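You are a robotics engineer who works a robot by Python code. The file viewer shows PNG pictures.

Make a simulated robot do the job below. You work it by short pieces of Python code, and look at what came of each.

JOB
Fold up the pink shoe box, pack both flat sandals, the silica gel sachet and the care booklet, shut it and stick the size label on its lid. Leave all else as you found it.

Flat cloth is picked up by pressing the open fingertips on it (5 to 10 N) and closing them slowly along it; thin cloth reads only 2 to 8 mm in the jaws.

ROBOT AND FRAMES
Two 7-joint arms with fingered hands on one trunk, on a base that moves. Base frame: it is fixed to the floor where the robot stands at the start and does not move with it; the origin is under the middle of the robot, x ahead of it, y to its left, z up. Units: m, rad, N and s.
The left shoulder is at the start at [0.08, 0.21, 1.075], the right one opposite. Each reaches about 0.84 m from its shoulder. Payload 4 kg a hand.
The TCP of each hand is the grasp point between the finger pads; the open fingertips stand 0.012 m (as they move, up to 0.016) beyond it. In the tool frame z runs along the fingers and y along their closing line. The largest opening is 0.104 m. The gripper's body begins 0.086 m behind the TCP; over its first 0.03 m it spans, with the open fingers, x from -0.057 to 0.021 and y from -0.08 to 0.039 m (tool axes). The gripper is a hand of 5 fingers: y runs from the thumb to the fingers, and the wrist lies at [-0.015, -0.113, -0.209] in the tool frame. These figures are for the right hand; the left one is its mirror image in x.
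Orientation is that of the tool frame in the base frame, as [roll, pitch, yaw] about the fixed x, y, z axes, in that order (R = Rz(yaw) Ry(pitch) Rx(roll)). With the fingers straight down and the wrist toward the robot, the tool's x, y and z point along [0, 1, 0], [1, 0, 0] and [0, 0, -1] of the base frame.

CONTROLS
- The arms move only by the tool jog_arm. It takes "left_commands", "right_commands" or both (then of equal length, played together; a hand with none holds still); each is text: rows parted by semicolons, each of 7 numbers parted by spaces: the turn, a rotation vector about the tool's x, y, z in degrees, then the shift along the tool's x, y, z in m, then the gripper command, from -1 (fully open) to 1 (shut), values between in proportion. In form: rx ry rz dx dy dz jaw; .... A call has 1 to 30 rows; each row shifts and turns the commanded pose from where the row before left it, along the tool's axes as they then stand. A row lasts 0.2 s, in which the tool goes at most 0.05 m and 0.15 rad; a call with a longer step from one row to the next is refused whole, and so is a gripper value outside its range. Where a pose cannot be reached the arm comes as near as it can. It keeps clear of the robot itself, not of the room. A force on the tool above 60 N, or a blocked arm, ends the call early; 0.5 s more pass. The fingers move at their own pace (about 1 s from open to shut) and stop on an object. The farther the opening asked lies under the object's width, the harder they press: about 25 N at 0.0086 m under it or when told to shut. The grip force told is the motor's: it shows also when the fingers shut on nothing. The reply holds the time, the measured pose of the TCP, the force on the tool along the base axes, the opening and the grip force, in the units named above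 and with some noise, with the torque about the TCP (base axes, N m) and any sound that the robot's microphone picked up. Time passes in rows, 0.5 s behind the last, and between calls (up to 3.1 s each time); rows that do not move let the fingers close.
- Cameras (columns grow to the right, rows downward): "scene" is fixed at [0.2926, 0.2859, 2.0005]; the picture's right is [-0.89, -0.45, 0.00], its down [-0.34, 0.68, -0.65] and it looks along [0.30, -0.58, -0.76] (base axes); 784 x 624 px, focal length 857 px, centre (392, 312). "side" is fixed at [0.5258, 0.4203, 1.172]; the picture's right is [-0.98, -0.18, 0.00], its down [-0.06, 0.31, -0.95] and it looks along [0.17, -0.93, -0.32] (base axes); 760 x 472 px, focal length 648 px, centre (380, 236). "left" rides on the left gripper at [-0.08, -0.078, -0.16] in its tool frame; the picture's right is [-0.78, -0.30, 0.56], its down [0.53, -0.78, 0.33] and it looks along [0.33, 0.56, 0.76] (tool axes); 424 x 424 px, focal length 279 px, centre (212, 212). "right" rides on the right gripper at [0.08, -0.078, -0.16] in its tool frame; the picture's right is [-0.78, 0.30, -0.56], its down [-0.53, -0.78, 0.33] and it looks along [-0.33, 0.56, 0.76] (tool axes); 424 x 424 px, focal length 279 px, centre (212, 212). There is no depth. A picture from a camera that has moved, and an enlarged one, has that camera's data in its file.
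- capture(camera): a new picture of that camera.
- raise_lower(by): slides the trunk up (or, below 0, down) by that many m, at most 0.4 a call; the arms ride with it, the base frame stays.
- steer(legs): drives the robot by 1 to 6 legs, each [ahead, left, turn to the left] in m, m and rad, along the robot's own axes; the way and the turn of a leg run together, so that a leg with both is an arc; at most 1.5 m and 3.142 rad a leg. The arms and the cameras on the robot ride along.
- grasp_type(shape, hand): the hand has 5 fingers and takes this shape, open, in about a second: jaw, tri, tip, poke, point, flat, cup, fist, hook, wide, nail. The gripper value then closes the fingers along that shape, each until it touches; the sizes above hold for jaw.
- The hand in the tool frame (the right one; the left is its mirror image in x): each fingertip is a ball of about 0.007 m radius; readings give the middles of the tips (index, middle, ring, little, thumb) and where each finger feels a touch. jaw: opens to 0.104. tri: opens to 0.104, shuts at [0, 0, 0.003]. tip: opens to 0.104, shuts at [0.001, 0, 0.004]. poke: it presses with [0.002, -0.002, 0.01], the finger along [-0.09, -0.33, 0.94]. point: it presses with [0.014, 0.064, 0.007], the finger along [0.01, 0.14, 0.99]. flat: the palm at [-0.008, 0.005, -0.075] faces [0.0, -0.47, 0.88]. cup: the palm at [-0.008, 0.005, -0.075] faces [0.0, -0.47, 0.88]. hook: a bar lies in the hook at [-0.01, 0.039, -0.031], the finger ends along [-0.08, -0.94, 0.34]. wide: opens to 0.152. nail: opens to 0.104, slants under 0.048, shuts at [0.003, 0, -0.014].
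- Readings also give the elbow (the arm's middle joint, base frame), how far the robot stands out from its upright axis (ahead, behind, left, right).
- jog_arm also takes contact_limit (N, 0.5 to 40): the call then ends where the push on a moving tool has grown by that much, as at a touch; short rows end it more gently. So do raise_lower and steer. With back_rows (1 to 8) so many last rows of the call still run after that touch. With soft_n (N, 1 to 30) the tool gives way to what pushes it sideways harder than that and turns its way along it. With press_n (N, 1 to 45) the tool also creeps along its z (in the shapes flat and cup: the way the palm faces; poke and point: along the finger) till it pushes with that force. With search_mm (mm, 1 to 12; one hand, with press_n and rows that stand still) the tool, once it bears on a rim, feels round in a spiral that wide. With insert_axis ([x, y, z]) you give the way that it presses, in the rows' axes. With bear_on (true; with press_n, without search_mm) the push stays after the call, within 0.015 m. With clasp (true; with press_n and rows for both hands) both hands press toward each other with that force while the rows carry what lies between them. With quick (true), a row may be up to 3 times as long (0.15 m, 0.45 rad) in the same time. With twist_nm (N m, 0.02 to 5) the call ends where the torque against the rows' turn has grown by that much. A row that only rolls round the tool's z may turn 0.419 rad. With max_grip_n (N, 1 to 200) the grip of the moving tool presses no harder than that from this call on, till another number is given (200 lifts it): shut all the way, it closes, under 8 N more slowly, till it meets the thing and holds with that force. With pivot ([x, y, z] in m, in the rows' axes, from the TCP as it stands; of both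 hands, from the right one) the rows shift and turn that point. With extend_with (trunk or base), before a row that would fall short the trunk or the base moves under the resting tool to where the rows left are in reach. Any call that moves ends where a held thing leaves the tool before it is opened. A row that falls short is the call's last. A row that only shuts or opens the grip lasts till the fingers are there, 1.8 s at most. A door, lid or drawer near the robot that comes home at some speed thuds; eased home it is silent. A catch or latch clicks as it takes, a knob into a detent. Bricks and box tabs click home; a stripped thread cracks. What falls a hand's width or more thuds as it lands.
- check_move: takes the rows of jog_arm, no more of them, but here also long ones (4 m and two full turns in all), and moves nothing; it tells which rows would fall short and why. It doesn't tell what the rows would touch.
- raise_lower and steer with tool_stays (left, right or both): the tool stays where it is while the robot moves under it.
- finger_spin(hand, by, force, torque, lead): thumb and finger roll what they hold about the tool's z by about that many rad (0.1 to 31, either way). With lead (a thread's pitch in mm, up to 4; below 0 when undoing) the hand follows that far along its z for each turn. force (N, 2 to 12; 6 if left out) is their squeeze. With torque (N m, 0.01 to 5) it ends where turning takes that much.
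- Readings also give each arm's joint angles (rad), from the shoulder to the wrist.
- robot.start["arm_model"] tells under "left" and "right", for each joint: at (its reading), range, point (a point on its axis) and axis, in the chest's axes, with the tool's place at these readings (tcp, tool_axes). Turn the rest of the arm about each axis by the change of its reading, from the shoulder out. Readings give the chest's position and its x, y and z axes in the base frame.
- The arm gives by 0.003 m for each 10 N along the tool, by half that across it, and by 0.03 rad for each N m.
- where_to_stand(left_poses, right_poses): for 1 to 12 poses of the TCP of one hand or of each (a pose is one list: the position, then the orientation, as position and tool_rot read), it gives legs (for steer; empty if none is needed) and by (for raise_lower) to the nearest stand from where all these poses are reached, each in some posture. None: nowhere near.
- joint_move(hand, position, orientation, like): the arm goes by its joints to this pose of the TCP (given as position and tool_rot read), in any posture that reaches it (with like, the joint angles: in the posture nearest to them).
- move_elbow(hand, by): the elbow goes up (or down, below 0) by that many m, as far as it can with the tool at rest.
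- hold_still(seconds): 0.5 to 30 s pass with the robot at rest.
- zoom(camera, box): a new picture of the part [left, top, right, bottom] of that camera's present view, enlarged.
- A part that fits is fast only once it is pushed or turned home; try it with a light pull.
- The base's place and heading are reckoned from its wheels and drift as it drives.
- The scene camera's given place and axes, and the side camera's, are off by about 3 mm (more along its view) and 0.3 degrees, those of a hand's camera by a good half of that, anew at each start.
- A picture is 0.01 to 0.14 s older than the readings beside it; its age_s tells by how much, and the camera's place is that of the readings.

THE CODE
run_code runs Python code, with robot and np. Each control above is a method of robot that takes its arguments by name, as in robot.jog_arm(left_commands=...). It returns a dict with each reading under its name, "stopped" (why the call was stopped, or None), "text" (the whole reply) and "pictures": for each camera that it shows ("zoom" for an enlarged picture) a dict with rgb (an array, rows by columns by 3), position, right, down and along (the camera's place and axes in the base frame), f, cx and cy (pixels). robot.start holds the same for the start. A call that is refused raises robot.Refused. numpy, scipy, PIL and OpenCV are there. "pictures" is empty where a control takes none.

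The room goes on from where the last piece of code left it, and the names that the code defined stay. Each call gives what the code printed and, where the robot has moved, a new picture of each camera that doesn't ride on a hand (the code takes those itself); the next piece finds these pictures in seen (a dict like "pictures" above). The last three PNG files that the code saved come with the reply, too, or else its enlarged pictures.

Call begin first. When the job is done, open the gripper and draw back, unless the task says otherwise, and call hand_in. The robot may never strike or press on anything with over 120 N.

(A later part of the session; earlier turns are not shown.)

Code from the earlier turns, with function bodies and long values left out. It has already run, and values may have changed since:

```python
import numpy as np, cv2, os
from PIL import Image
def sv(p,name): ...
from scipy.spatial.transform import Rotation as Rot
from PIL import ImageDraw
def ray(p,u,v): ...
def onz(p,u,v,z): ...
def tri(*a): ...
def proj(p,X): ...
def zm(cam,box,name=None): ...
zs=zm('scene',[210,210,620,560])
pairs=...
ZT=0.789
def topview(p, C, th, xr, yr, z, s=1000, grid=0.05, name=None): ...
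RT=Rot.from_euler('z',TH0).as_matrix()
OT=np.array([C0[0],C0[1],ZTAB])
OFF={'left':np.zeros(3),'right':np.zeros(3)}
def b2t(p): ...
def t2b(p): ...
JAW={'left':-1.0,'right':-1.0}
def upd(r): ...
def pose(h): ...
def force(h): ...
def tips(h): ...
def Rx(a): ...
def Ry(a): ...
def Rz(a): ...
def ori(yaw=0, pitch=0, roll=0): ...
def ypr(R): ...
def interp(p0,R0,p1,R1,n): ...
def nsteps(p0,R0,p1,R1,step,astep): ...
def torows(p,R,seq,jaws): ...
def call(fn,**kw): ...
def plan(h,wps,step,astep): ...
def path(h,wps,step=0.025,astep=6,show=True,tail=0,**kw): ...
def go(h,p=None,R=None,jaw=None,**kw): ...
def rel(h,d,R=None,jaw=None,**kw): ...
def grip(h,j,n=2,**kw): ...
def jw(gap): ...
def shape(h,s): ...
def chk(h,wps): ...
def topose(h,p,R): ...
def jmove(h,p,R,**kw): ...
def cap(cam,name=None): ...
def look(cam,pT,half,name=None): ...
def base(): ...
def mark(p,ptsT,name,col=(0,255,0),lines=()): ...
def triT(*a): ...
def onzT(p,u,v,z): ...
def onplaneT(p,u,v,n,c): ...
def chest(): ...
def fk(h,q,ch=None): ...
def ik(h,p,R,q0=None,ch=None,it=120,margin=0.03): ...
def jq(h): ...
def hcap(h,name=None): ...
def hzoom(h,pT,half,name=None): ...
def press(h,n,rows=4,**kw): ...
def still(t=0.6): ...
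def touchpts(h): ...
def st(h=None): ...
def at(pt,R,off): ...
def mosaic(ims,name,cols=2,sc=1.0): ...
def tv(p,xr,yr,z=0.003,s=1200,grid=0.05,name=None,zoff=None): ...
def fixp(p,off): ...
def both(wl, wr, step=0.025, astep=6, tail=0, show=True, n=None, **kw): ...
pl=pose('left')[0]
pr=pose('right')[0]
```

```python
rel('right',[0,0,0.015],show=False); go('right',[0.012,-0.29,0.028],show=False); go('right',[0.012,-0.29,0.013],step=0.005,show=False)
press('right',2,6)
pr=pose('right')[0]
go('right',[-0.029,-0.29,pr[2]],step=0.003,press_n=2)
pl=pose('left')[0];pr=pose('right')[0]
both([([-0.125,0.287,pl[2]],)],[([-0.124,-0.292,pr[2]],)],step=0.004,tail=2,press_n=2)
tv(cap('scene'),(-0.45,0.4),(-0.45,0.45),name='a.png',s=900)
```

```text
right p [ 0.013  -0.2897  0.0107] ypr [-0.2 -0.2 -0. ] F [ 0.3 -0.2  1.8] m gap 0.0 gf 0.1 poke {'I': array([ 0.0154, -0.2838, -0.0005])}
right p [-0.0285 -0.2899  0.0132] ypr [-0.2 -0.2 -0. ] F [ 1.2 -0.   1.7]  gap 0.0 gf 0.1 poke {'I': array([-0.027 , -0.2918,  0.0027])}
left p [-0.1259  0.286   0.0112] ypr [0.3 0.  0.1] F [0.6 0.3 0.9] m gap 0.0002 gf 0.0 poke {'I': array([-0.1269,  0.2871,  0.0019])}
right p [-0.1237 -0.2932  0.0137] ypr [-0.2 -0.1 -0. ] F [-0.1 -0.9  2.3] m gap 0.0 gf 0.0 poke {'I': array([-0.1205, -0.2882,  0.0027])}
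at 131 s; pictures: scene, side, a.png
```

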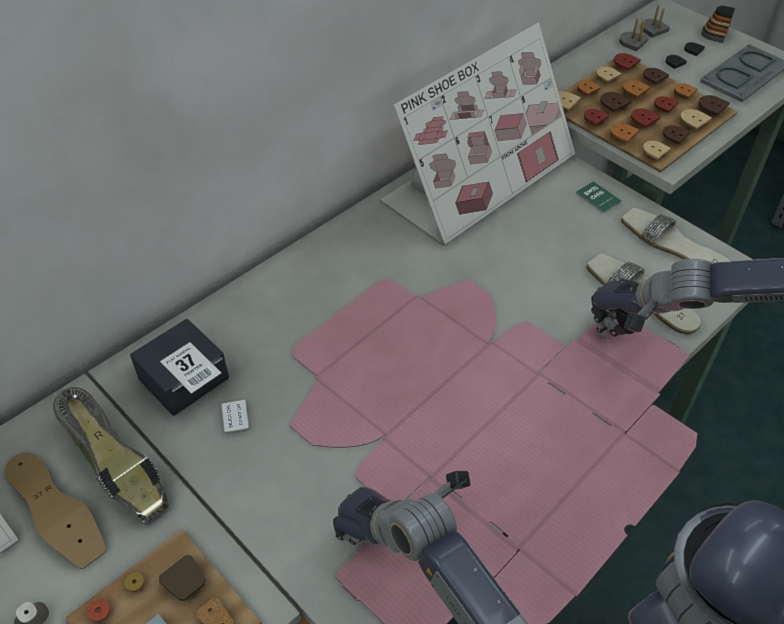

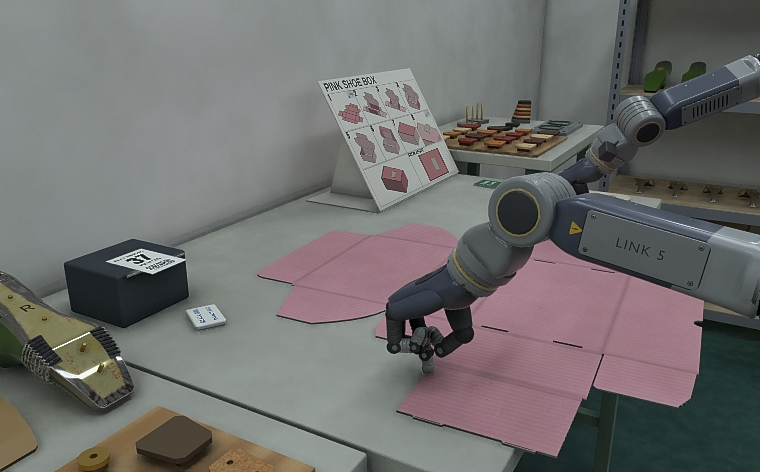

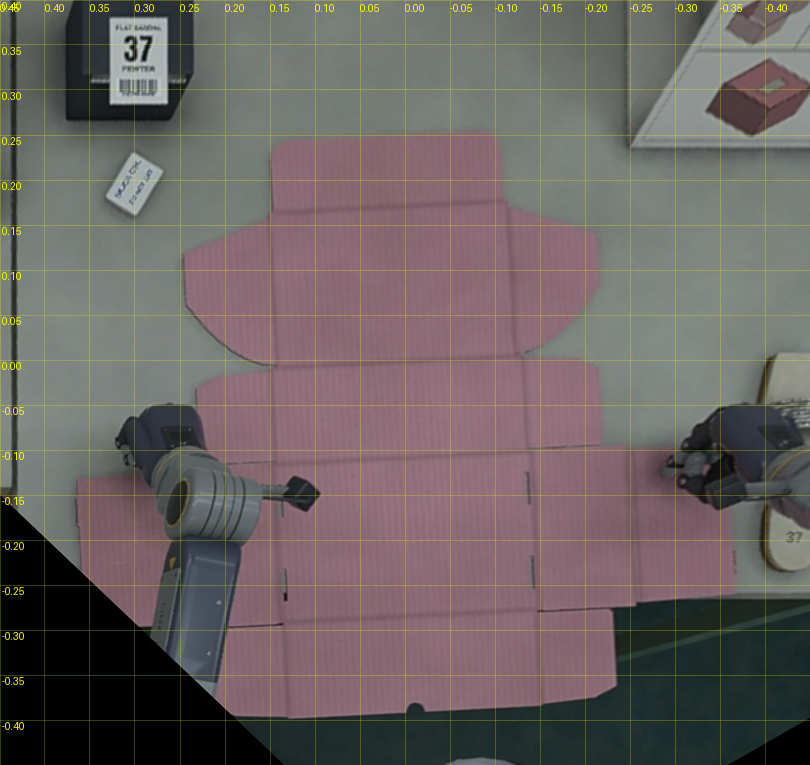

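```python
rel('right',[0,0,0.015],show=False); go('right',[-0.078,-0.29,0.028],ori(0,-8),show=False); go('right',[-0.078,-0.29,0.013],step=0.005,show=False)
press('right',4,6)
pr=pose('right')[0]
go('right',[-0.10,-0.29,pr[2]],step=0.003,press_n=4,tail=2)
pr=pose('right')[0]
go('right',[-0.122,-0.29,pr[2]],step=0.003,press_n=4,tail=2)
pl=pose('left')[0];pr=pose('right')[0]
both([(pl+[0.005,0,0.05],),([-0.15,0.25,0.16],ori(-45))],[(pr+[0.005,0,0.05],),([-0.15,-0.25,0.16],ori(45))])
call('steer',legs=[[-0.12,0,0]]); print(base())
tv(cap('scene'),(-0.45,0.4),(-0.45,0.45),name='a.png',s=900)
a=tv(hcap('left'),(-0.45,0.05),(-0.3,0.3)); b=tv(hcap('right'),(-0.45,0.05),(-0.3,0.3)); mosaic([a,b],'b.png')
```

```text
right p [-0.0794 -0.289   0.0116] ypr [-0.2 -7.6  0.3] F [ 0.7 -0.2  3.1] m gap 0.0 gf 0.0 poke {'I': array([-0.0773, -0.2844,  0.    ])}
right p [-0.0987 -0.2903  0.0124] ypr [-0.  -7.9 -0. ] F [0.9 0.2 2.4] m gap 0.0 gf 0.0 poke {'I': array([-0.1011, -0.287 ,  0.0047])}
right p [-0.1218 -0.2891  0.0129] ypr [-0.  -7.9  0.1] F [0.7 0.  0.9] m gap 0.0 gf 0.1 poke 
left p [-0.1499  0.2492  0.1595] ypr [-44.9  -0.   -0. ] F [-0.6  0.4 -0.9]  gap 0.0002 gf 0.1 poke 
right p [-0.1488 -0.2508  0.1595] ypr [45.2  0.2 -0.2] F [ 0.9 -0.3 -0.2]  gap 0.0 gf 0.1 poke 
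(array([-0.765 ,  0.0054]), np.float64(-0.14830853757120935), 1.2263)
at 145 s; pictures: scene, side, a.png, b.png
```

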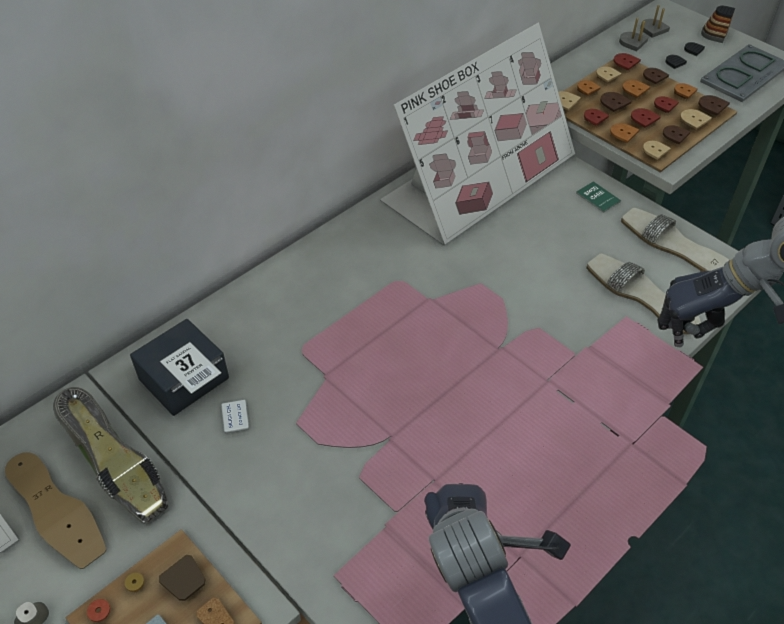

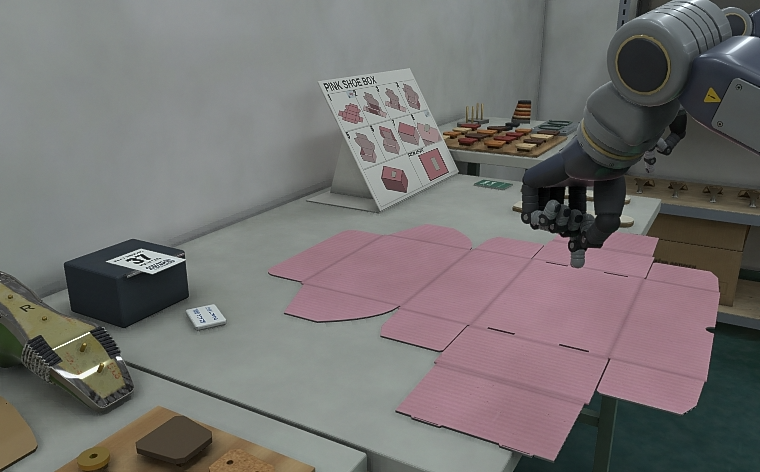

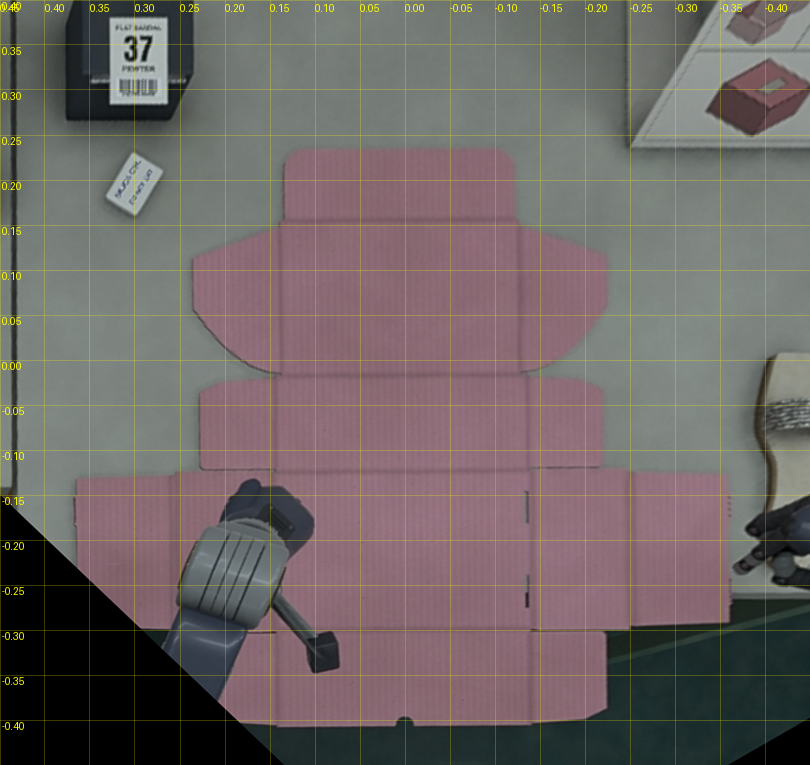

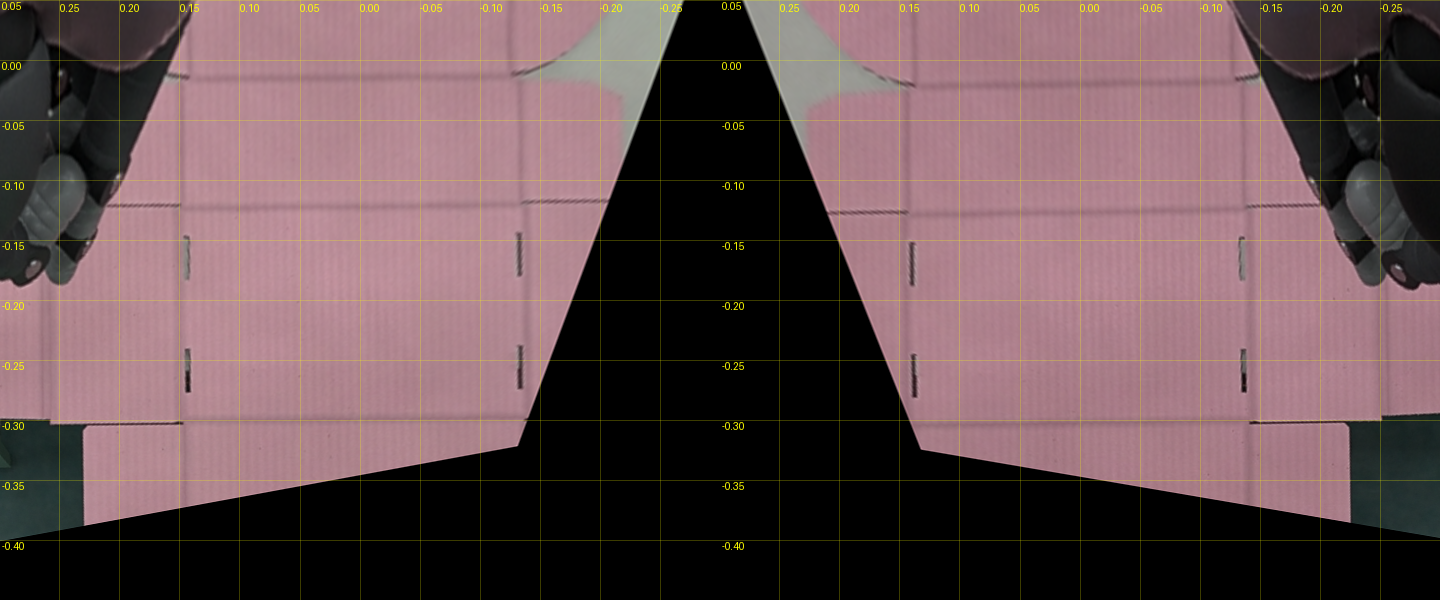

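```python
lib3=r'''
BOX=dict(x=-0.211,y=0.003,th=0.5,F=0,B=0,FL=0,FR=0,BL=0,BR=0,SL=0,SR=0,PL=0,PR=0,IL=0,IR=0,L=0,WL=0,WR=0,T=0)
def H4(R=np.eye(3),t=(0,0,0)):
    M=np.eye(4);M[:3,:3]=R;M[:3,3]=t;return M
def frames(b):
    # every panel frame: x out from its hinge, y along the hinge, z = inner face normal
    f={}; f['base']=H4(Rz(b['th']),(b['x'],b['y'],0.0015))
    def ch(par,t,yaw,a): return f[par]@H4(Rz(yaw),t)@H4(Ry(-a))
    f['F']=ch('base',(-0.0885,0,0),180,b['F']); f['B']=ch('base',(0.0885,0,0),0,b['B'])
    f['FL']=ch('F',(0,-0.140,0),-90,b['FL']); f['FR']=ch('F',(0,0.140,0),90,b['FR'])
    f['BL']=ch('B',(0,0.140,0),90,b['BL']); f['BR']=ch('B',(0,-0.140,0),-90,b['BR'])
    f['SL']=ch('base',(0,0.1435,0),90,b['SL']); f['SR']=ch('base',(0,-0.1435,0),-90,b['SR'])
    for s in 'LR':
        f['P'+s]=ch('S'+s,(0.107,0,0),0,b['P'+s]); f['I'+s]=ch('P'+s,(0.007,0,0),0,b['I'+s])
    f['L']=ch('B',(0.106,0,0),0,b['L']); f['WL']=ch('L',(0,0.131,0),90,b['WL']); f['WR']=ch('L',(0,-0.131,0),-90,b['WR'])
    f['T']=ch('L',(0.172,0,0),0,b['T'])
    return f
def rect(l,w): return [(0,-w),(l,-w),(l,w),(0,w)]
EAR=[(0,0.003),(0.084,0.003),(0.084,0.089),(0.058,0.101),(0,0.104)]
WING=[(0,0.002),(0.03,0.007),(0.065,0.032),(0.098,0.075),(0.098,0.131),(0,0.165)]
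fl=lambda P:[(a,-b) for a,b in P]
POLY={'base':[(-0.0885,-0.1435),(0.0885,-0.1435),(0.0885,0.1435),(-0.0885,0.1435)],'F':rect(0.1065,0.14),'B':rect(0.106,0.14),
 'FL':EAR,'FR':fl(EAR),'BL':fl(EAR),'BR':EAR,'SL':rect(0.107,0.089),'SR':rect(0.107,0.089),'PL':rect(0.007,0.086),'PR':rect(0.007,0.086),
 'IL':[(0,-0.086),(0.104,-0.082),(0.104,0.082),(0,0.086)],'IR':[(0,-0.086),(0.104,-0.082),(0.104,0.082),(0,0.086)],
 'L':rect(0.172,0.132),'WL':fl(WING),'WR':WING,'T':[(0,-0.128),(0.06,-0.128),(0.075,-0.12),(0.08,-0.105),(0.08,0.105),(0.075,0.12),(0.06,0.128),(0,0.128)]}
def bp(name,u,v,w=0,**kw):
    return (frames({**BOX,**kw})[name]@np.array([u,v,w,1.]))[:3]
def wire(b):
    f=frames(b); return {k:[(f[k]@np.array([u,v,0,1.]))[:3] for u,v in P+[P[0]]] for k,P in POLY.items()}
def over(p,name=None,sc=1,only=None,**kw):
    im=Image.fromarray(np.asarray(p['rgb']).astype(np.uint8))
    if sc!=1: im=im.resize((int(im.width*sc),int(im.height*sc)),Image.BICUBIC)
    d=ImageDraw.Draw(im,'RGBA')
    for k,L in wire({**BOX,**kw}).items():
        if only and k not in only: continue
        for a,b in zip(L[:-1],L[1:]):
            if min((t2b(x)-p['position'])@p['along'] for x in (a,b))>0.02:
                d.line([tuple(proj(p,t2b(x))*sc) for x in (a,b)],fill=(0,255,0,150))
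    if name: im.save(name)
    return im
def fitbox(obs,keys,apply=True):
    # obs: (picture, panel, u, v, px, py)
    from scipy.optimize import least_squares
    def res(x):
        b={**BOX,**{k:(v/1000 if k in 'xy' else v) for k,v in zip(keys,x)}}; f=frames(b); o=[]
        for p,n,u,v,a,c in obs:
            X=t2b((f[n]@np.array([u,v,0,1.]))[:3]); z=(X-p['position'])@p['along']
            o+=list((proj(p,X)-[a,c])*z/p['f']*1000)
        return o
    s=least_squares(res,[BOX[k]*(1000 if k in 'xy' else 1) for k in keys])
    out={k:round(float(v/1000 if k in 'xy' else v),4) for k,v in zip(keys,s.x)}; print(out,'res mm',np.round(s.fun,1))
    if apply: BOX.update(out)
    return out
'''
open('lib3.py','w').write(lib3); exec(lib3)
go('left',[-0.185,0.085,0.04],ori(-70)); go('left',[-0.185,0.085,0.017],step=0.006,show=False); press('left',12,8,bear_on=True)
shape('right','nail'); grip('right',jw(0.046))
TB={'right':np.array([0.001,-0.0312,-0.014]),'left':np.array([-0.001,-0.0312,-0.014])}
R=ori(10,30)
w=[(at([-0.425,-0.06,0.08],R,TB['right']),R),(at([-0.425,-0.06,-0.0125],R,TB['right']),R)]
chk('right',w); path('right',w); print(tips('right'))
over(cap('side'),'a.png'); hcap('right','b.png')
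```

```text
left p [-0.184   0.0833  0.0419] ypr [-69.8   0.4   0. ] F [-0.1 -0.3  0.6]  gap 0.0002 gf 0.1 poke 
left p [-0.185   0.0856  0.0139] ypr [-69.8   0.8  -0.1] F [-1.6 -2.8 10.1] m gap 0.0002 gf 0.1 poke {'I': array([-0.1893,  0.0817,  0.0032])}
right p [-0.2713 -0.2503  0.1591] ypr [45.4  0.3 -0.1] F [0.1 0.  0. ] m gap 0.0461 gf 0.0 nail 
every row is in reach
right fingertips at the last pose, as now bent (base frame): [[0.243, -0.472, 0.797], [0.196, -0.475, 0.808], [0.187, -0.489, 0.814], [0.18, -0.5, 0.818], [0.19, -0.464, 0.767]]
right p [-0.3921 -0.0537 -0.0092] ypr [10.3 30.  -0.1] F [ 0.7 -0.4  0. ]  gap 0.0462 gf 0.2 nail 
[[-0.3739 -0.0495  0.0179]
 [-0.4171 -0.0666  0.0298]
 [-0.4203 -0.0851  0.0359]
 [-0.4239 -0.097   0.0396]
 [-0.4264 -0.0596 -0.0121]]
at 161 s; pictures: scene, side, a.png, b.png
```

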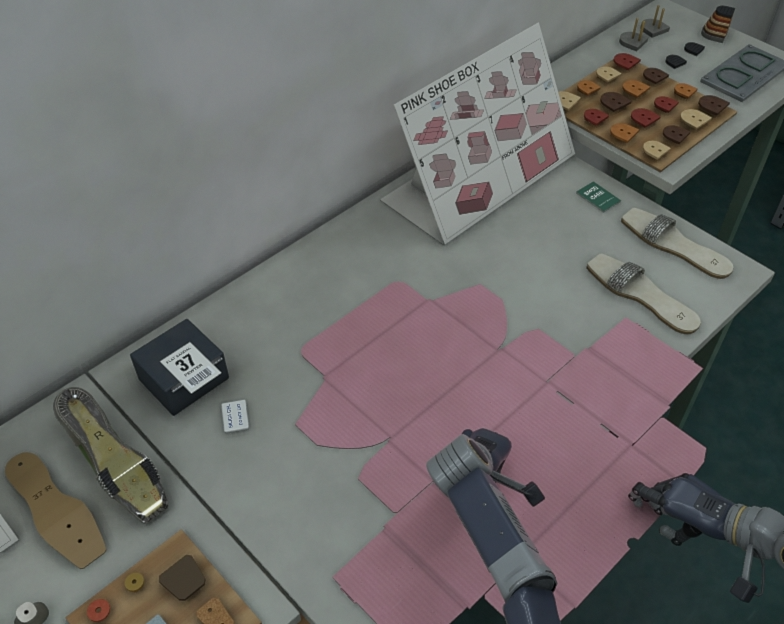

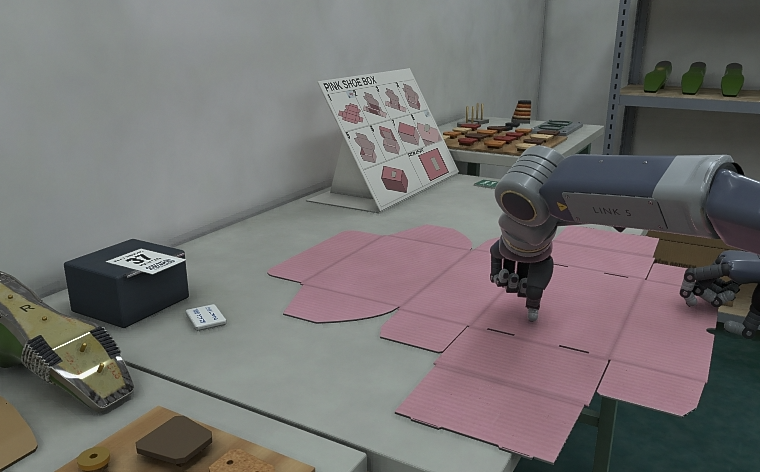

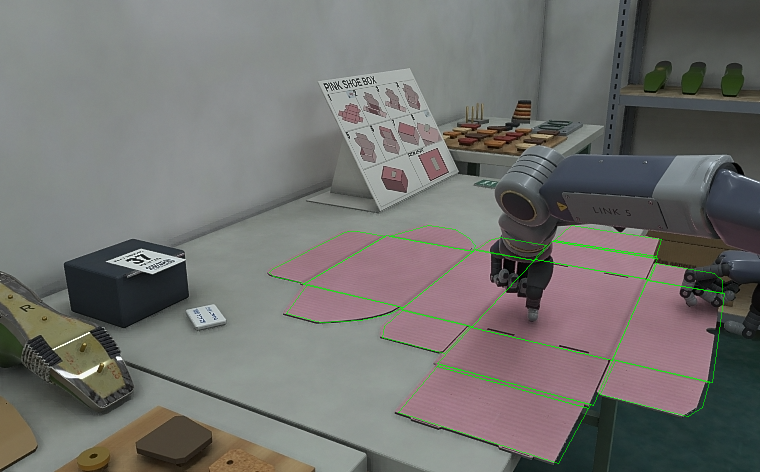

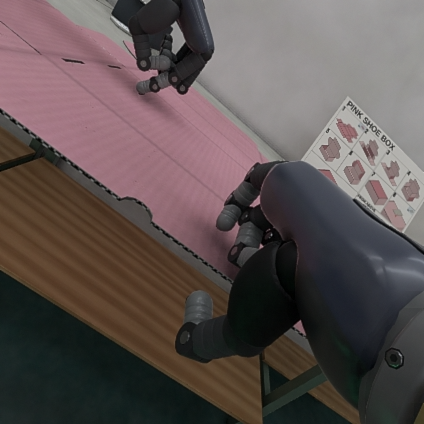

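```python
def fpose(phi,r=0.094,y=0.06,yaw=10):
    R=ori(yaw,float(np.interp(phi,[0,20,70],[30,25,0])))
    return (at(bp('F',r,y,-0.0095,F=phi),R,TB['right']),R)
R=ori(10,30)
go('right',at([-0.392,-0.058,-0.0125],R,TB['right']),R,step=0.005,tail=2)
ims=[]
for a in ([0,5,10],[20],[30,40],[50,60]):
    path('right',[fpose(x) for x in a],step=0.006,tail=4); st('left')
    ims.append(look('side',[-0.33,0.0,0.04],0.12))
mosaic(ims,'a.png',2,0.8)
```

```text
right p [-0.3592 -0.0521 -0.0084] ypr [10.3 30.  -0.1] F [0.1 0.2 0. ] m gap 0.0462 gf 0.1 nail 
right p [-0.3593 -0.0561  0.0097] ypr [ 9.8 28.1 -0.3] F [-0.8 -0.7 -2.2] m gap 0.046 gf 0.1 nail {'T': array([-0.3925, -0.061 ,  0.0151])}
left p [-0.1863  0.0899  0.0092] ypr [-69.9   0.5  -0.1] F [-2.9 -0.5 12.8] m gap 0.0002 gf 0.1 poke {'I': array([-0.1952,  0.0958,  0.0021])}
right p [-0.3563 -0.0529  0.0219] ypr [10.  24.8  0.1] F [-1.5 -1.5 -3.8] m gap 0.0461 gf 0.0 nail {'T': array([-0.3885, -0.0584,  0.0277])}
left p [-0.1853  0.0914  0.0095] ypr [-69.9   0.4   0.1] F [-2.2  0.7 13.1] m gap 0.0002 gf 0.1 poke {'I': array([-0.1946,  0.0958,  0.0028])}
right p [-0.3431 -0.0518  0.0511] ypr [10.3 15.1  0.1] F [-1.2 -1.6 -4.4] m gap 0.0465 gf 0.1 nail {'T': array([-0.3731, -0.0569,  0.0622])}
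left p [-0.1841  0.0901  0.0128] ypr [-69.8   0.5   0.2] F [-1.   0.7 13.9] m gap 0.0002 gf 0.0 poke {'I': array([-0.1935,  0.0959,  0.0065])}
right p [-0.3215 -0.0555  0.0672] ypr [9.7 4.6 0.1] F [-1.6 -1.2 -2.9] m gap 0.046 gf 0.0 nail {'T': array([-0.3472, -0.0595,  0.0829])}
left p [-0.1827  0.0898  0.0107] ypr [-69.8   0.6   0.2] F [ 0.8  0.5 12.1] m gap 0.0002 gf 0.1 poke {'I': array([-0.1913,  0.093 ,  0.0029])}
at 171 s; pictures: scene, side, a.png
```

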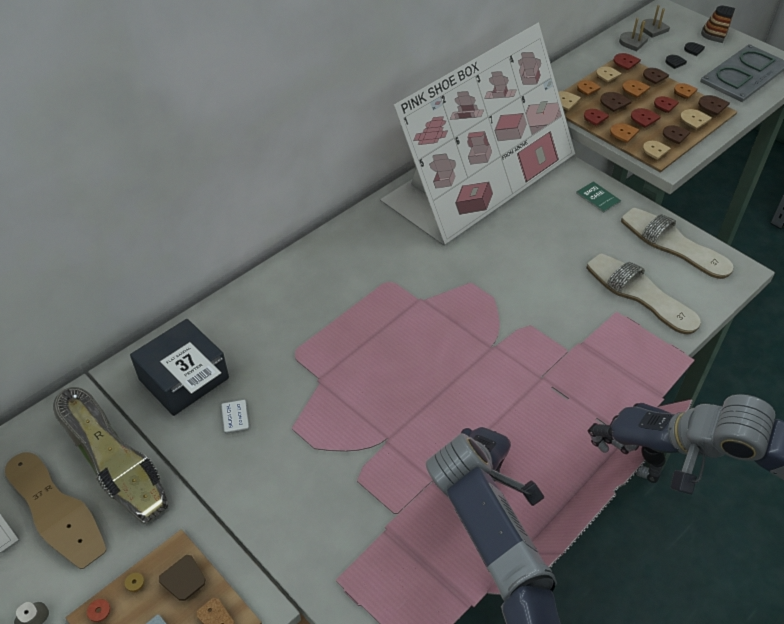

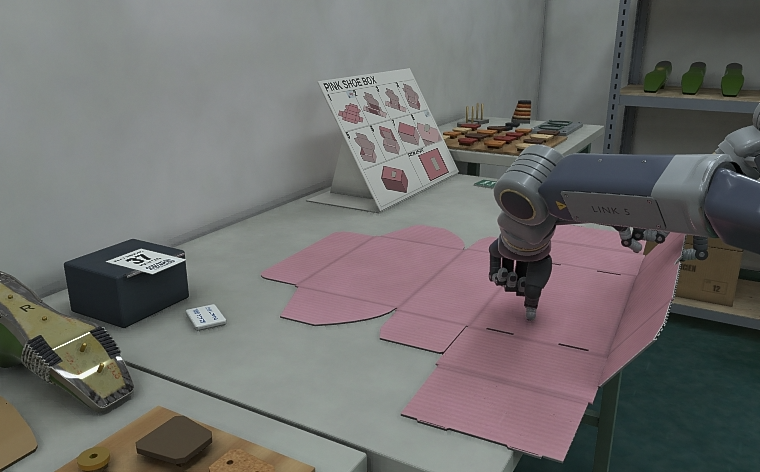

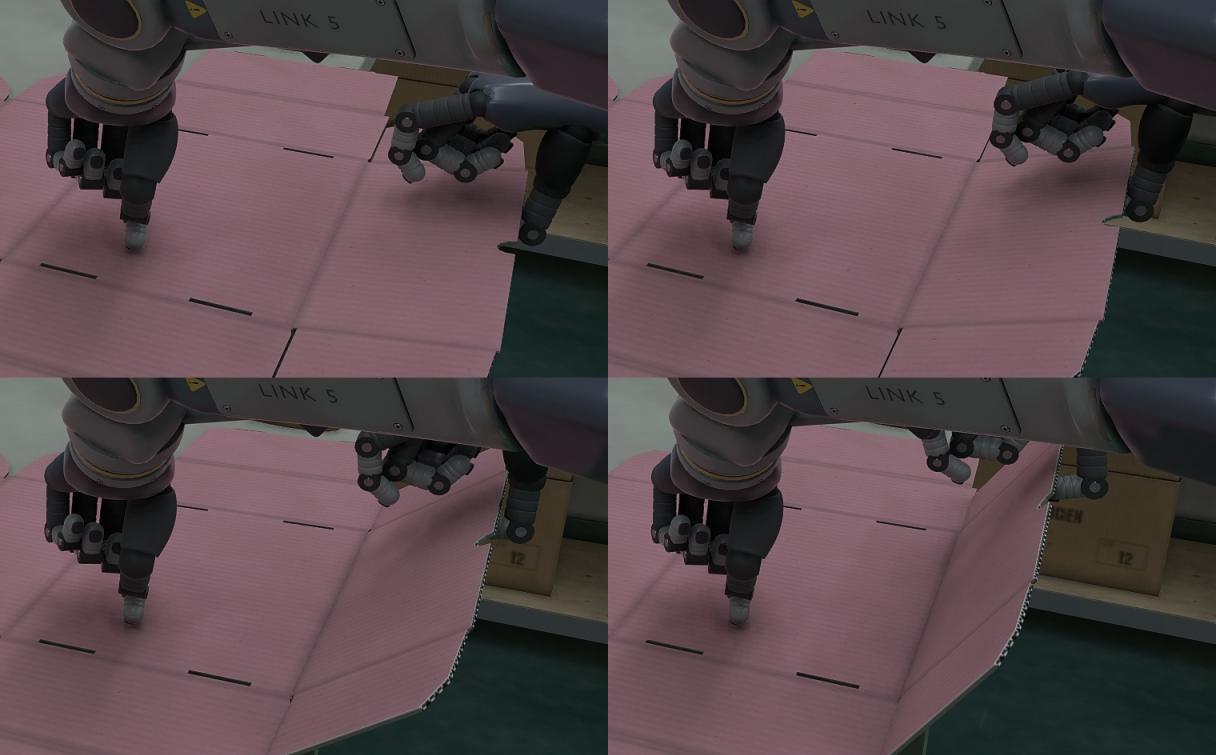

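```python
print(tips('right')[4])
ims=[look('side',[-0.33,0.0,0.04],0.12)]
for a in ([50],[40],[30],[20]):
    path('right',[fpose(x) for x in a],step=0.006,tail=4)
ims.append(look('side',[-0.33,0.0,0.04],0.12))
mosaic(ims,'a.png',2,1)
ps=look('scene',[-0.22,0,0],0.27); over(ps,'b.png',F=35)
```

```text
[-0.3533 -0.0595  0.08  ]
right p [-0.3331 -0.0531  0.0601] ypr [9.8 9.9 0.1] F [-0.9 -0.9 -1.4] m gap 0.0463 gf 0.0 nail {'T': array([-0.3611, -0.058 ,  0.0724])}
right p [-0.3442 -0.0554  0.0473] ypr [10.2 15.1 -0.2] F [-0.2  0.1 -0.5] m gap 0.0465 gf 0.0 nail {'T': array([-0.3738, -0.06  ,  0.0593])}
right p [-0.352  -0.0523  0.0393] ypr [ 9.9 19.8  0.1] F [ 0.3 -0.  -0.3] m gap 0.0464 gf 0.0 nail 
right p [-0.3564 -0.0533  0.0251] ypr [10.  24.8 -0.1] F [ 0.   0.2 -0.1] m gap 0.0464 gf 0.1 nail
at 178 s; pictures: scene, side, a.png, b.png
```

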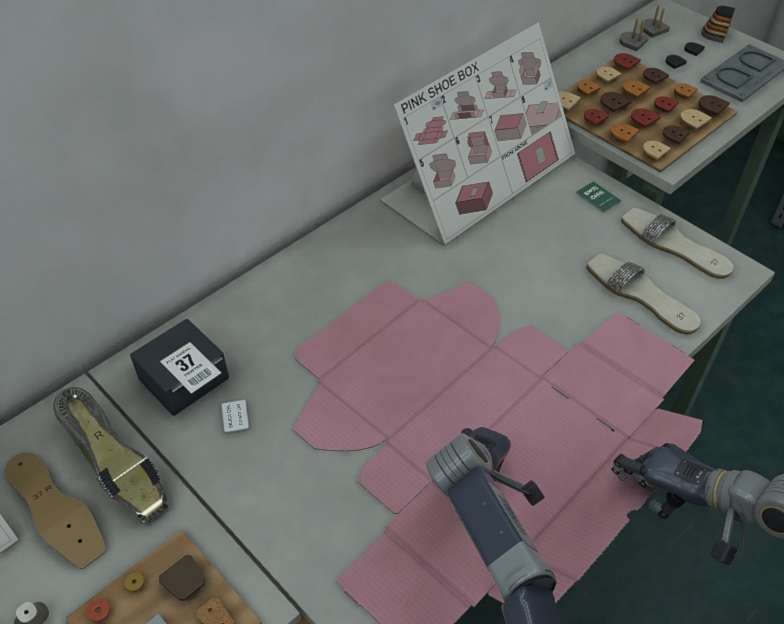

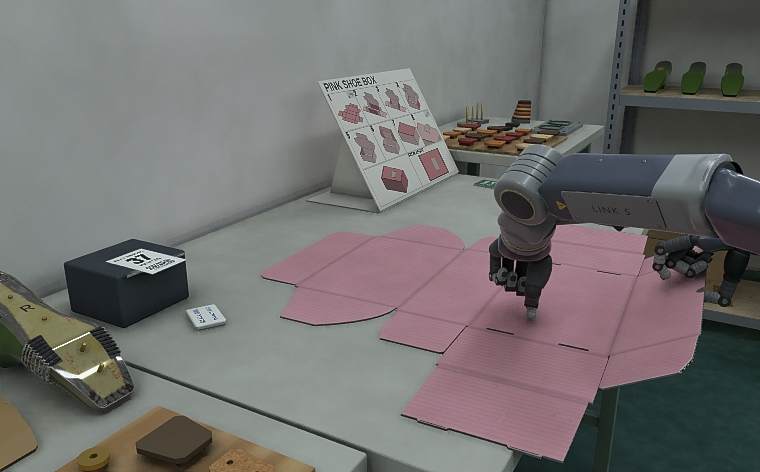

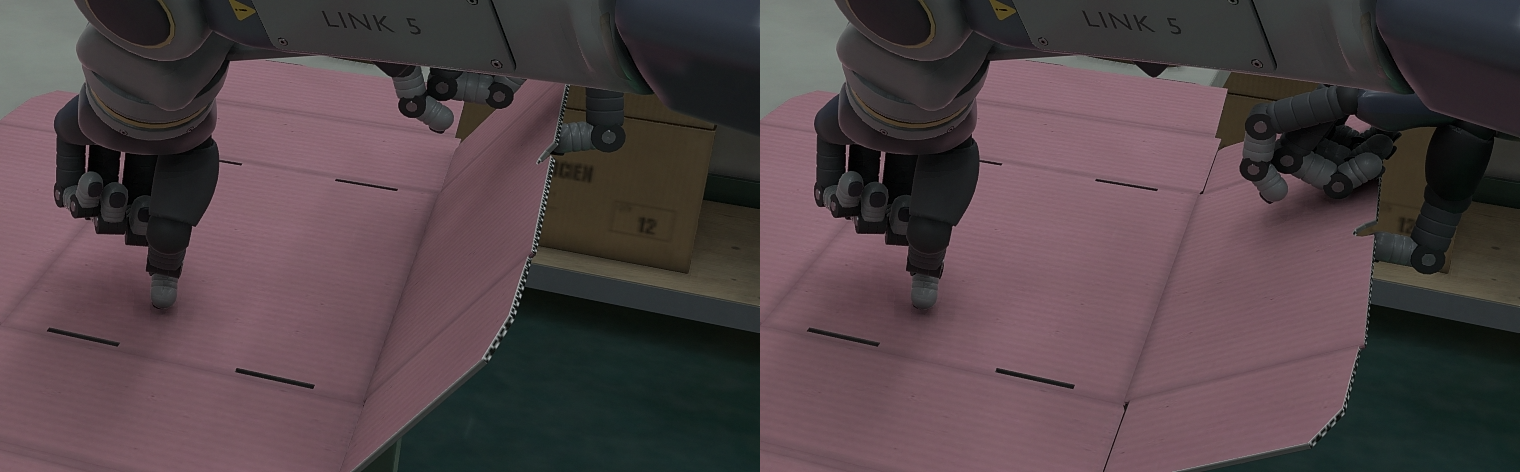

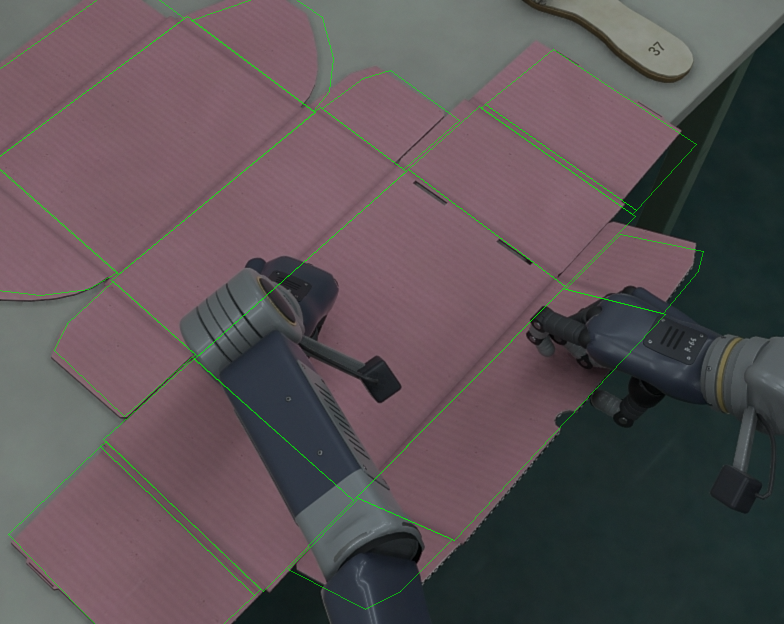

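```python
from scipy.optimize import least_squares, minimize
pts=[(onz(zs,*a,ZT),p,b) for a,p,b in pairs.values()]
def corr(p,x):
    q=dict(p);Rc=Rot.from_rotvec(x[:3]).as_matrix()
    for k in('right','down','along'): q[k]=Rc@np.array(p[k])
    q['position']=np.array(p['position'])+x[3:]; return q
def res(x):
    o=[]
    for X,p,b in pts:
        z=(X-p['position'])@p['along']; o+=list((proj(corr(p,x),X)-b)*z/p['f']*1000)
    return o+list(x[:3]/0.007)+list(x[3:]/0.004)
s=least_squares(res,np.zeros(6)); XS=s.x; print(XS,np.round(s.fun,1))
_cap0=cap;_zm0=zm
def cap(cam,name=None):
    p=robot.capture(camera=cam)['pictures'][cam]
    if name: sv(p,name)
    return corr(p,XS) if cam=='side' else p
def zm(cam,box,name=None):
    p=robot.zoom(camera=cam,box=[int(x) for x in box])['pictures']['zoom']
    if name: sv(p,name)
    return corr(p,XS) if cam=='side' else p
def pinkmask(p):
    a=cv2.GaussianBlur(np.asarray(p['rgb']).astype(np.float32),(0,0),0.7); r,g,b=a[...,0],a[...,1],a[...,2]
    return np.clip(((r-g)/(r+g+8)-0.04)/0.08,0,1)*((b-g)>-3)
def bgmask(p):
    a=cv2.GaussianBlur(np.asarray(p['rgb']).astype(np.float32),(0,0),1.0); r,g,b=a[...,0],a[...,1],a[...,2]
    return ((g-r)>0.5)&((b-g)<0.5)
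def render(p,b,ss=2):
    H,W=np.asarray(p['rgb']).shape[:2]; im=np.zeros((H,W),np.uint8)
    for k,L in wire(b).items():
        X=np.array(L)@RT.T+OT-p['position']; z=X@p['along']
        if z.min()<0.02: continue
        uv=np.stack([p['cx']+p['f']*(X@p['right'])/z,p['cy']+p['f']*(X@p['down'])/z],1)-0.5
        cv2.fillPoly(im,[np.round(uv*16).astype(np.int32)],255,cv2.LINE_8,4)
    return im/255.
def autofit(pics,keys,apply=True):
    D=[(p,pinkmask(p)>0.5,bgmask(p)) for p in pics]
    D=[(p,m,g,cv2.distanceTransform((~m).astype(np.uint8),cv2.DIST_L2,3)) for p,m,g in D]
    mk=lambda x:{**BOX,**{k:(v/1000 if k in 'xy' else v) for k,v in zip(keys,x)}}
    def cost(x):
        c=0
        for p,m,g,dt in D:
            r=render(p,mk(x))>0.5; c+=(m&~r).sum()+(g&~m&r).sum()
        return c
    x=np.array([BOX[k]*(1000 if k in 'xy' else 1) for k in keys],float); c=cost(x)
    for stp in (8,4,2,1,0.5,0.25):
        for it in range(12):
            imp=False
            for i,k in enumerate(keys):
                for sg in (1,-1):
                    y=x.copy();y[i]+=sg*stp*(0.25 if k=='th' else 1); cy=cost(y)
                    if cy<c: x,c,imp=y,cy,True; break
            if not imp: break
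    out={k:round(float(mk(x)[k]),4) for k in keys}; print(out,c)
    if apply: BOX.update(out)
BOX['F']=33
p1=cap('scene');p2=cap('side')
autofit([p1,p2],['x','y','th','F'])
mosaic([over(p1),over(p2),np.dstack([pinkmask(p1)*255,bgmask(p1)*255,0*bgmask(p1)]),np.dstack([pinkmask(p2)*255,bgmask(p2)*255,0*bgmask(p2)])],'a.png',2,0.9)
```

```text
[ 0.0012  0.0017 -0.0042  0.0006  0.0027  0.0019] [ 1.  -0.1 -0.3 -0.   0.1  1.1 -0.1 -0.9 -0.9  0.1  0.1  0.1  1.1  0.1 -1.1 -0.3  0.2  0.2 -0.6  0.2  0.7  0.5]
{'x': -0.2045, 'y': 0.0035, 'th': 2.5, 'F': 30.25} 6105
at 178 s; pictures: a.png
```

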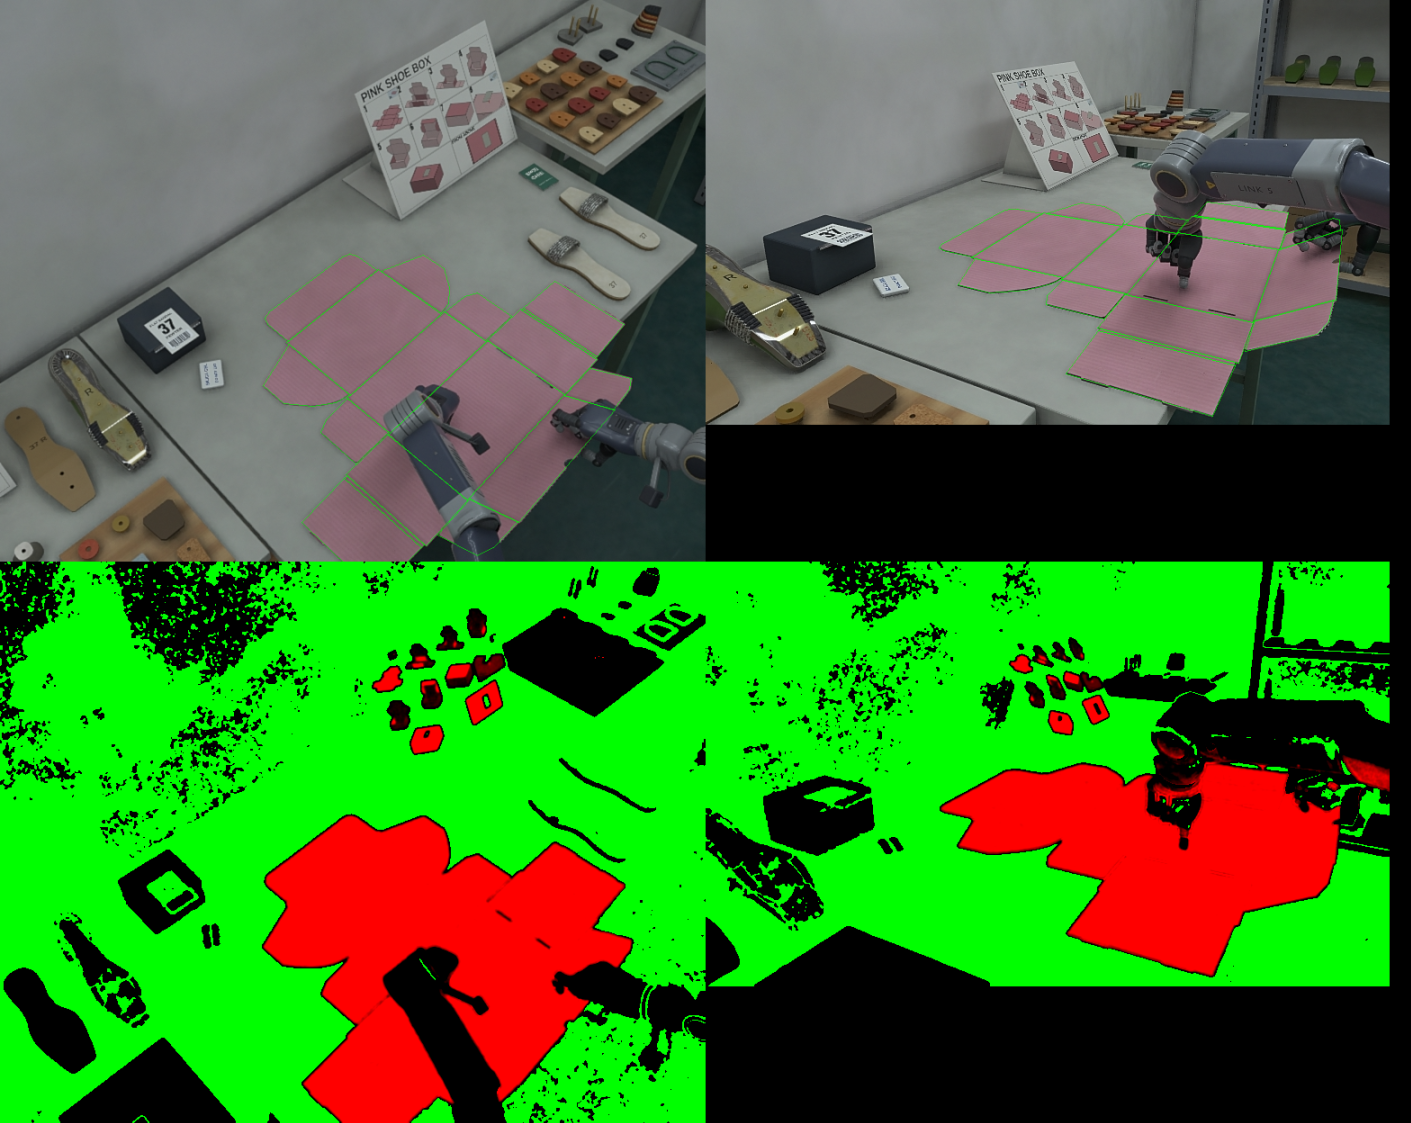

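```python
p,R=pose('right'); path('right',[(p+[-0.03,0,0.005],),(p+[-0.03,0,0.12],),([-0.38,-0.22,0.18],ori(30))])
rel('left',[0,0,0.06]); go('left',[-0.22,0.2,0.15],ori(-60))
call('steer',legs=[[0.10,0,0]]); print(base())
def tiltpt(al,phi,r,y,w):
    X=bp('F',r,y,w,F=phi); Hh=bp('B',0,0,0); a=Rz(BOX['th'])
    return Hh+a@Ry(al)@a.T@(X-Hh)
def tpose(al,phi,yaw=25):
    R=ori(yaw,float(np.interp(al+phi,[0,20,70,100],[30,25,0,0])))
    return (at(tiltpt(al,phi,0.090,0.03,-0.0095),R,TB['right']),R)
W=[tpose(0,25),tpose(0,33),tpose(10,38),tpose(20,41),tpose(30,43),tpose(40,43),tpose(50,43),tpose(58,43)]
for w in W: print(w[0])
pre=(W[0][0]+[-0.035,0,-0.005],W[0][1])
chk('right',[(pre[0]+[0,0,0.1],pre[1]),pre]+W)
chk('left',[([-0.075,0.11,0.015],ori(-70))])
```

```text
right p [-0.3806 -0.2199  0.1805] ypr [29.8 -0.1 -0.2] F [-0.  -0.8  0.9]  gap 0.0464 gf 0.0 nail 
left p [-0.1858  0.0904  0.0647] ypr [-69.8   0.1  -0.1] F [ 0.1 -0.1  0.5]  gap 0.0002 gf 0.0 poke 
left p [-0.2185  0.2011  0.1502] ypr [-60.2   0.1   0.1] F [-0.3  0.8  0.4]  gap 0.0002 gf 0.0 poke 
(array([-0.6601,  0.0082]), np.float64(-0.14830853757120935), 1.2265)
[-0.3457 -0.0205  0.0299]
[-0.3409 -0.0204  0.0392]
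[-0.3255 -0.02    0.085 ]
[-0.3032 -0.0194  0.1246]
[-0.2746 -0.0186  0.1593]
[-0.2419 -0.0171  0.1894]
[-0.2045 -0.0155  0.2135]
[-0.1719 -0.0141  0.2278]
every row is in reach
right fingertips at the last pose, as now bent (base frame): [[0.475, -0.502, 1.022], [0.442, -0.515, 1.055], [0.44, -0.531, 1.063], [0.439, -0.543, 1.069], [0.414, -0.507, 1.023]]
every row is in reach
left fingertips at the last pose, as now bent (base frame): [[0.576, -0.424, 0.792], [0.587, -0.419, 0.842], [0.603, -0.416, 0.85], [0.615, -0.414, 0.856], [0.572, -0.42, 0.836]]
at 186 s; pictures: scene, side
```

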